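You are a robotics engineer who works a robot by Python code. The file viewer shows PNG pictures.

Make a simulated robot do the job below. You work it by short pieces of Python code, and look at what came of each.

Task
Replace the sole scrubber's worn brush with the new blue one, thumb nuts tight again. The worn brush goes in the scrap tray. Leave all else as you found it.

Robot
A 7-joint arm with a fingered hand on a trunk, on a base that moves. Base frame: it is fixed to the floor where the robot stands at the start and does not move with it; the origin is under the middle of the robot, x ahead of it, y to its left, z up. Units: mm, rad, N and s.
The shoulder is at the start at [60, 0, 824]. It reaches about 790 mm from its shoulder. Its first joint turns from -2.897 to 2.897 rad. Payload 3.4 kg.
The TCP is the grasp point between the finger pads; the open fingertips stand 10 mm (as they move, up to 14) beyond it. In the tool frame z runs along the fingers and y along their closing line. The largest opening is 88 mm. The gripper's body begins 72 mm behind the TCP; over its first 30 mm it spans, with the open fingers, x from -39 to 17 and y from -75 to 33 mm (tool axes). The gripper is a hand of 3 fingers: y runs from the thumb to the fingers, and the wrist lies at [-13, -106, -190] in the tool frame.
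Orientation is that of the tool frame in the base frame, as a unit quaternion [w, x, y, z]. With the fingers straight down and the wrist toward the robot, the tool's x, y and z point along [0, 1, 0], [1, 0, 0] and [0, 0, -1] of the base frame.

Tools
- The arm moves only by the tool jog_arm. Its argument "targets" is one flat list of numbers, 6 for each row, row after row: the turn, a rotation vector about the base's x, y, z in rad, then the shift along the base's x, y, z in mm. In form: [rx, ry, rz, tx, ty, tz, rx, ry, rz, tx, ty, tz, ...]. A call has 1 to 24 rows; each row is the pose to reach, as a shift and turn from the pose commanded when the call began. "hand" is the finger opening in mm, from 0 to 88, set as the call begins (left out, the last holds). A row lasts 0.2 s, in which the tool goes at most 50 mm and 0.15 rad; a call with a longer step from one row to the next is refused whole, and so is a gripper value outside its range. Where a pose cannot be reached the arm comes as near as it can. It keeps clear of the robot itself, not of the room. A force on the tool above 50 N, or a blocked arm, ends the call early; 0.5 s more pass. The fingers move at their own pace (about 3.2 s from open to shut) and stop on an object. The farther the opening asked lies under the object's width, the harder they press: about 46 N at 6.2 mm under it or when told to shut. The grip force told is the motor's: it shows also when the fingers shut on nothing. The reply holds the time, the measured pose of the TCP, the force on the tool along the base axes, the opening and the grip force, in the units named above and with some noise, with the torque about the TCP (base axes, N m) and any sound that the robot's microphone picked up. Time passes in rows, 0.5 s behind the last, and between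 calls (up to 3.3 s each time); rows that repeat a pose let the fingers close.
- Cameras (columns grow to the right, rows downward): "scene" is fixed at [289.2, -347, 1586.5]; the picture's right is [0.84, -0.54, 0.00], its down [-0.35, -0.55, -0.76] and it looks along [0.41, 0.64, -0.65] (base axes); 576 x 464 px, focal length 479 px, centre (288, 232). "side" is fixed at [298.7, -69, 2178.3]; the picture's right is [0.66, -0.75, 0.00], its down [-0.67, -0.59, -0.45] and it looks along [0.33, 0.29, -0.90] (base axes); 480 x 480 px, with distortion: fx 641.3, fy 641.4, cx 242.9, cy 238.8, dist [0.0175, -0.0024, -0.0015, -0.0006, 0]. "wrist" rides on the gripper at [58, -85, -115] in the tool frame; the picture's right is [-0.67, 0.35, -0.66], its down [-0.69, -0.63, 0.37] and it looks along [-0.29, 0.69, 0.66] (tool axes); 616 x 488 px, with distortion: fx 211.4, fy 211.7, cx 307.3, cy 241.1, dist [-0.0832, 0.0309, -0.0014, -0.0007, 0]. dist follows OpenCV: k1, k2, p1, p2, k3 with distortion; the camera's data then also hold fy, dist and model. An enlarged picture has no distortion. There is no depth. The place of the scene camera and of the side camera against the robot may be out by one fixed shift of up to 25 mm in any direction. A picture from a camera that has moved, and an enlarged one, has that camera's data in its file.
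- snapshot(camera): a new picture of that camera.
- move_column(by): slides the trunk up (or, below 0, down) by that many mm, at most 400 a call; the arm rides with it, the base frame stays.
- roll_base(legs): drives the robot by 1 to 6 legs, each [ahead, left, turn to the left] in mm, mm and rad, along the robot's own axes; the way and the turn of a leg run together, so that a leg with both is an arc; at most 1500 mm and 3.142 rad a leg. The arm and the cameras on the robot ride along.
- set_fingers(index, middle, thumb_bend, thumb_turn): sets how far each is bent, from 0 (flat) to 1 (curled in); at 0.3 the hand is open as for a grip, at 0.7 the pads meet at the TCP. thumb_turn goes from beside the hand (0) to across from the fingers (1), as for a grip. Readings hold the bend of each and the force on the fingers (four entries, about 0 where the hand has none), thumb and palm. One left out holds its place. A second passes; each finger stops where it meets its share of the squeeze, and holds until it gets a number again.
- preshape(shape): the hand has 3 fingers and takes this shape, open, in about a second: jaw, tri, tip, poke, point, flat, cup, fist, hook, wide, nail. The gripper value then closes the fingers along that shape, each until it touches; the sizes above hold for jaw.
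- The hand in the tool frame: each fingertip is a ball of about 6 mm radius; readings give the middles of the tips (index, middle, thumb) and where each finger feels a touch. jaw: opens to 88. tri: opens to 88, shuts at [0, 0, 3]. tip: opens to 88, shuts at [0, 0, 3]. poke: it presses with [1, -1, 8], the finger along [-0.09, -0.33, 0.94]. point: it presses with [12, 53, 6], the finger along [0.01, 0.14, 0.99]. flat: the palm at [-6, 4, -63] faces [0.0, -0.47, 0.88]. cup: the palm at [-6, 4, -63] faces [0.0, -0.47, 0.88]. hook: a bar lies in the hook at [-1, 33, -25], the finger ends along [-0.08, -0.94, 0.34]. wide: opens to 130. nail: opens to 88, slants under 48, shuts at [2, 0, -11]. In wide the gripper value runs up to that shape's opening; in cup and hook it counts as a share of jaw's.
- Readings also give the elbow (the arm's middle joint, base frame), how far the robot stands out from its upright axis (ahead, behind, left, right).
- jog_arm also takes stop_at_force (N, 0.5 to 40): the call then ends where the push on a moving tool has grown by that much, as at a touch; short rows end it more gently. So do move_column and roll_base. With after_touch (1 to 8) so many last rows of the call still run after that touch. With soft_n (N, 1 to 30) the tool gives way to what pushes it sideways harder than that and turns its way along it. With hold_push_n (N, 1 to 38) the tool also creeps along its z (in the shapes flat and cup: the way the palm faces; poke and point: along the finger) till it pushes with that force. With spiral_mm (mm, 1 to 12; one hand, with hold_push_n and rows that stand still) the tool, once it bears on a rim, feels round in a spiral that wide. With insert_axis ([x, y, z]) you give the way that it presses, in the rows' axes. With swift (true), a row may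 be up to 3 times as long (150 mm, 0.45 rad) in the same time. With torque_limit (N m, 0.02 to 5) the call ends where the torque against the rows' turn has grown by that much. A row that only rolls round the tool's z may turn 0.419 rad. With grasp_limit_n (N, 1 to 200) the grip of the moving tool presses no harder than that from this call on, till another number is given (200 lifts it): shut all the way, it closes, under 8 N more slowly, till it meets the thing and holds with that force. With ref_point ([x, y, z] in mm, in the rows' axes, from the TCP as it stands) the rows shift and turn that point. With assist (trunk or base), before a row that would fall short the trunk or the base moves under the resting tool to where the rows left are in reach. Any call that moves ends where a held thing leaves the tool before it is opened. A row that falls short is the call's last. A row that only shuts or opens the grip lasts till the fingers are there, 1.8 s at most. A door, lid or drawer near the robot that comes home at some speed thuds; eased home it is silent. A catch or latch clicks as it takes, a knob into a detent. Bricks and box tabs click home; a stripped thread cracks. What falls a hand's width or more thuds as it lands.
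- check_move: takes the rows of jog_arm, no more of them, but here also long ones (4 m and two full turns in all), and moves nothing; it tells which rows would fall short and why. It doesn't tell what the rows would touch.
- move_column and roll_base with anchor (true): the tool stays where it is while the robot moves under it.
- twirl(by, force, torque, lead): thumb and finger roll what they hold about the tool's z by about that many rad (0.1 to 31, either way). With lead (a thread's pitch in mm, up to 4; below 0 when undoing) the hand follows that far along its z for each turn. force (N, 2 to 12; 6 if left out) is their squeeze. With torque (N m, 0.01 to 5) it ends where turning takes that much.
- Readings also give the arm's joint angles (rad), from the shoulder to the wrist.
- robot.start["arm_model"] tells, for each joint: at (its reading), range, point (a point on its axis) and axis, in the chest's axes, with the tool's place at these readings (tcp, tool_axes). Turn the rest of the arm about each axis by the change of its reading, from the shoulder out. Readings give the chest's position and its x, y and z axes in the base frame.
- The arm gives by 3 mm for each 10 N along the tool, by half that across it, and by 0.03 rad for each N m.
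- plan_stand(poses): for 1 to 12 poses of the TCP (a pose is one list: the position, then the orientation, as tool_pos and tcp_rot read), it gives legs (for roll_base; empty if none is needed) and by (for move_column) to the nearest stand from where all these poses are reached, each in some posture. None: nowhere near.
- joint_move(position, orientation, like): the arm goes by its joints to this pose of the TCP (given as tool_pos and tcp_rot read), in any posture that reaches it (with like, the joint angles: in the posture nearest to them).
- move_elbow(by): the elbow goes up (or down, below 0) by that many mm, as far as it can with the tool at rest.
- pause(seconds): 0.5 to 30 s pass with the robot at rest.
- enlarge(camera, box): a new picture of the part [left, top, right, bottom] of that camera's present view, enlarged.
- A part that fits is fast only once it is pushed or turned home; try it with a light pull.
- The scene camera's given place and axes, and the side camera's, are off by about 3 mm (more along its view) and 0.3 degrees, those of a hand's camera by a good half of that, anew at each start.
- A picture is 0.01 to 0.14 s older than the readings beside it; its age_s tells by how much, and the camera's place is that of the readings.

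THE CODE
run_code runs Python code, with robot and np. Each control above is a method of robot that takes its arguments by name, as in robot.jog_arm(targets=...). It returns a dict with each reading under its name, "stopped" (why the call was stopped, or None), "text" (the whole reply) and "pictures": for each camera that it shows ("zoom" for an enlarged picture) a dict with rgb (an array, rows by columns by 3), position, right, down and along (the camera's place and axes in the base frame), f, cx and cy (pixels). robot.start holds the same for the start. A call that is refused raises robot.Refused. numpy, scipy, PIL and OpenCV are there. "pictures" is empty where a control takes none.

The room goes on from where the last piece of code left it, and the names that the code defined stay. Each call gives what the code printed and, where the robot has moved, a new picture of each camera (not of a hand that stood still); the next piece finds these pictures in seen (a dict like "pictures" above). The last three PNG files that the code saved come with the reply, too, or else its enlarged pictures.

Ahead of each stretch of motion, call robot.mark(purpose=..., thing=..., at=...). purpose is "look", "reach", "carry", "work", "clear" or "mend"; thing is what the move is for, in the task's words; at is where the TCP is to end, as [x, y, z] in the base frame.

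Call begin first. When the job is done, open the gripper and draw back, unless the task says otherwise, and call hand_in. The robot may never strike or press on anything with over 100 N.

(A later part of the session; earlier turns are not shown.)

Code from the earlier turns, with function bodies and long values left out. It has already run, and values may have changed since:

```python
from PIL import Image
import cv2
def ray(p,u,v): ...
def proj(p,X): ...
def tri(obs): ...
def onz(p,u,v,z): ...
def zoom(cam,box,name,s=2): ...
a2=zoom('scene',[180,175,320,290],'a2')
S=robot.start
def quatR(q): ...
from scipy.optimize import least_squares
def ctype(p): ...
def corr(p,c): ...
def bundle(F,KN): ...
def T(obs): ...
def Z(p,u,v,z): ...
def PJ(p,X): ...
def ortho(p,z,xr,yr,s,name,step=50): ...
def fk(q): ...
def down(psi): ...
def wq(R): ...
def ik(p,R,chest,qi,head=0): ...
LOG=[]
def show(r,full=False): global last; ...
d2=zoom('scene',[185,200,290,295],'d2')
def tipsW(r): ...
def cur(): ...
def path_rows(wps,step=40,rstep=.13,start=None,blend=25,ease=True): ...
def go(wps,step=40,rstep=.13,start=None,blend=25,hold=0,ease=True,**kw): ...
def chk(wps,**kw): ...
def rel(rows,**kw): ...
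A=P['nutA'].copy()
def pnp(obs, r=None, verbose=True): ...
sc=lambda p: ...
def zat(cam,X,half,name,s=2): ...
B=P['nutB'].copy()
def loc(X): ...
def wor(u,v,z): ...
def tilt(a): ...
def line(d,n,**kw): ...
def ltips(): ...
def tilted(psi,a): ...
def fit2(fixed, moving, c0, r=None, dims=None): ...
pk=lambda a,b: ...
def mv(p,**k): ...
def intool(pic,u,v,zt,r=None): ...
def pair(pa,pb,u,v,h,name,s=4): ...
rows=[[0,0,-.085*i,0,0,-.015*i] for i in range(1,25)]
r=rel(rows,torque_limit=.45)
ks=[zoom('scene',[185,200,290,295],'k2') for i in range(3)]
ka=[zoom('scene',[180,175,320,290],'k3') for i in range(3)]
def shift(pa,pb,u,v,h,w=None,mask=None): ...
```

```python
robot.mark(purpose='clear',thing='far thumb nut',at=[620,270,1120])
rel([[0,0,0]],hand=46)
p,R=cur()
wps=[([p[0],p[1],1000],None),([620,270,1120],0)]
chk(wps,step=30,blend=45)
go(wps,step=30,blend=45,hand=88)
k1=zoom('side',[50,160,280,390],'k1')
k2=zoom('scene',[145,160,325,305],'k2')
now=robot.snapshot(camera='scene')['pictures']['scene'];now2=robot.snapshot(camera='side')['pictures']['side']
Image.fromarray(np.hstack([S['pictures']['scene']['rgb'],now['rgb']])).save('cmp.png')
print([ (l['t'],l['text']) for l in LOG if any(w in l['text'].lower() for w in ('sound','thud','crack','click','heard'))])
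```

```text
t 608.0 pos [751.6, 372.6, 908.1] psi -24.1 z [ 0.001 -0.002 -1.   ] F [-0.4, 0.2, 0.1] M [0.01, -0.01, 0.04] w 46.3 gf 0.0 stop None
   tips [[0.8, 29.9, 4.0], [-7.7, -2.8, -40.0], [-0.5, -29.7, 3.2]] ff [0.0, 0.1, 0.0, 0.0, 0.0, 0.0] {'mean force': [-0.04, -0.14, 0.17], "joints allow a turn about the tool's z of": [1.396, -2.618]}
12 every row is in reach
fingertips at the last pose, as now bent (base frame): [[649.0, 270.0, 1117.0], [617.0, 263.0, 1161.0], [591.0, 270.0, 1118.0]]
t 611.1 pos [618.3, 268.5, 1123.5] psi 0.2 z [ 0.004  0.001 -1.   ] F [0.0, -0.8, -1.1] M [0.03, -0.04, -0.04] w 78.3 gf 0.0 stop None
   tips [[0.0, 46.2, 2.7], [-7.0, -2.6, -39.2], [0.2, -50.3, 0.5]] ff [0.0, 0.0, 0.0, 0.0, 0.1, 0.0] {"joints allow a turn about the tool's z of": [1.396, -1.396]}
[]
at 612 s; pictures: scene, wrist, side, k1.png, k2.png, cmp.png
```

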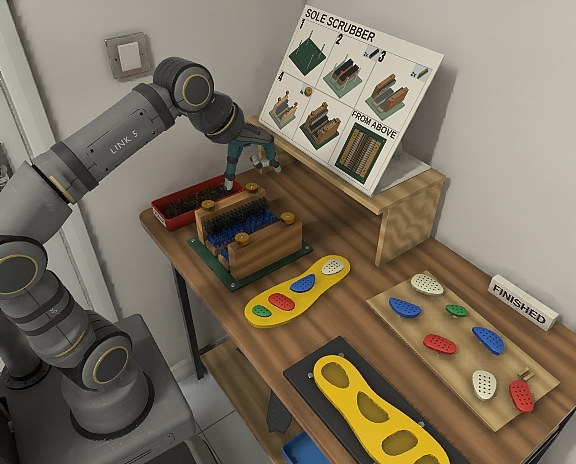

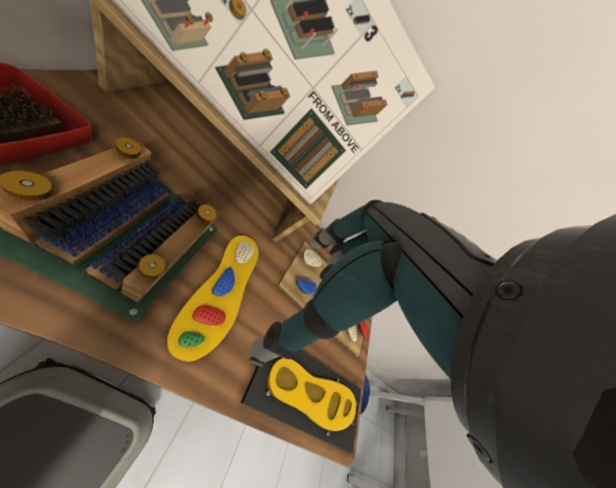

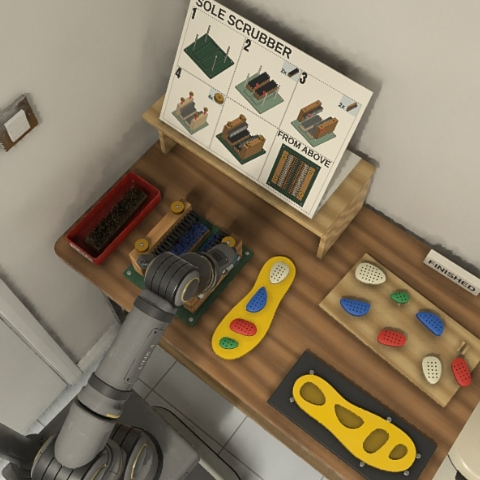

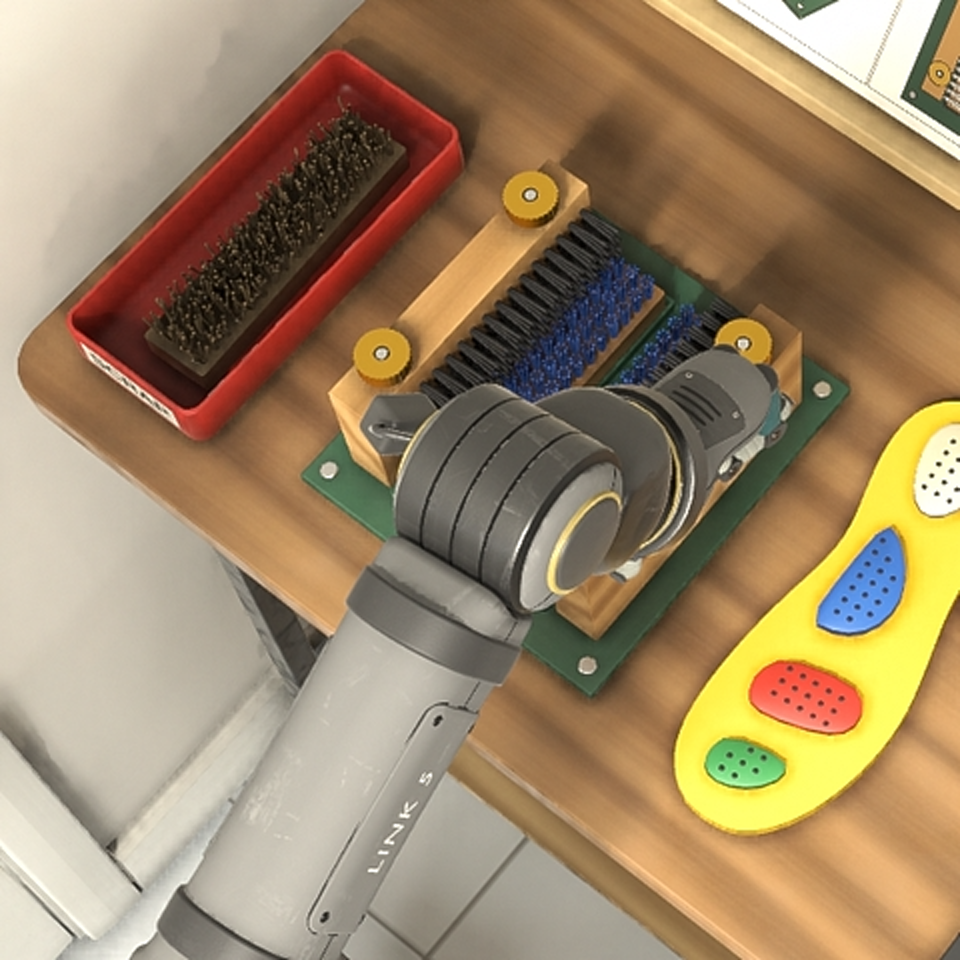

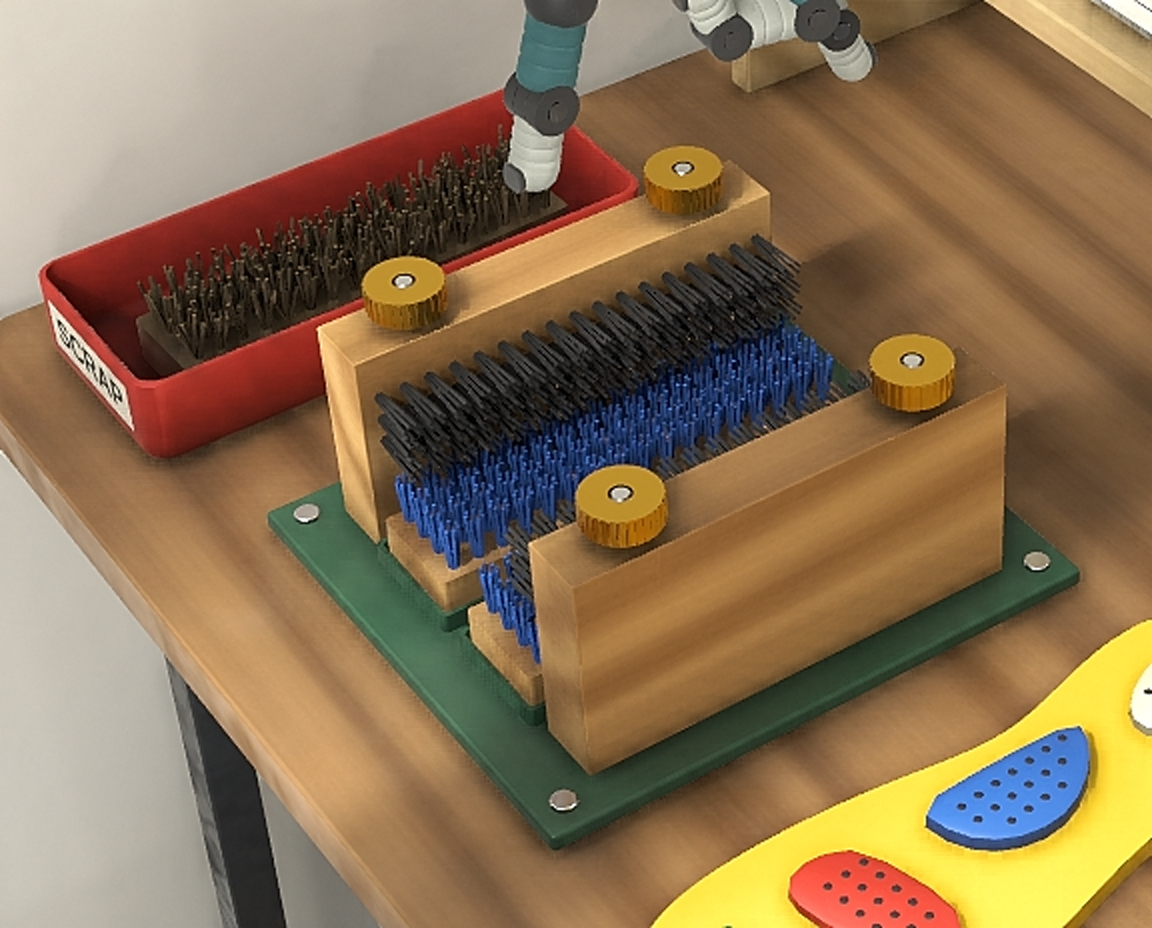

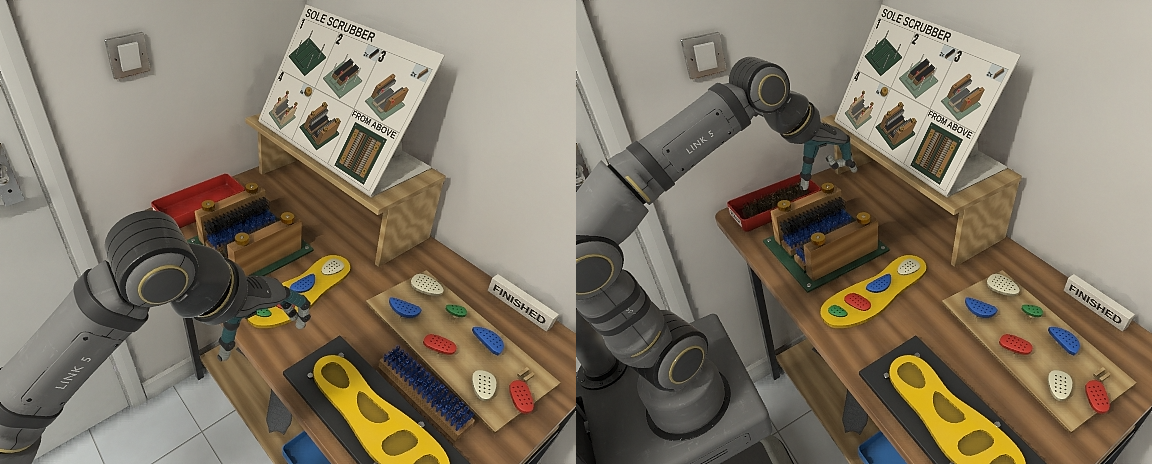

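Request:
hand_in()

```text
Handed in.
```

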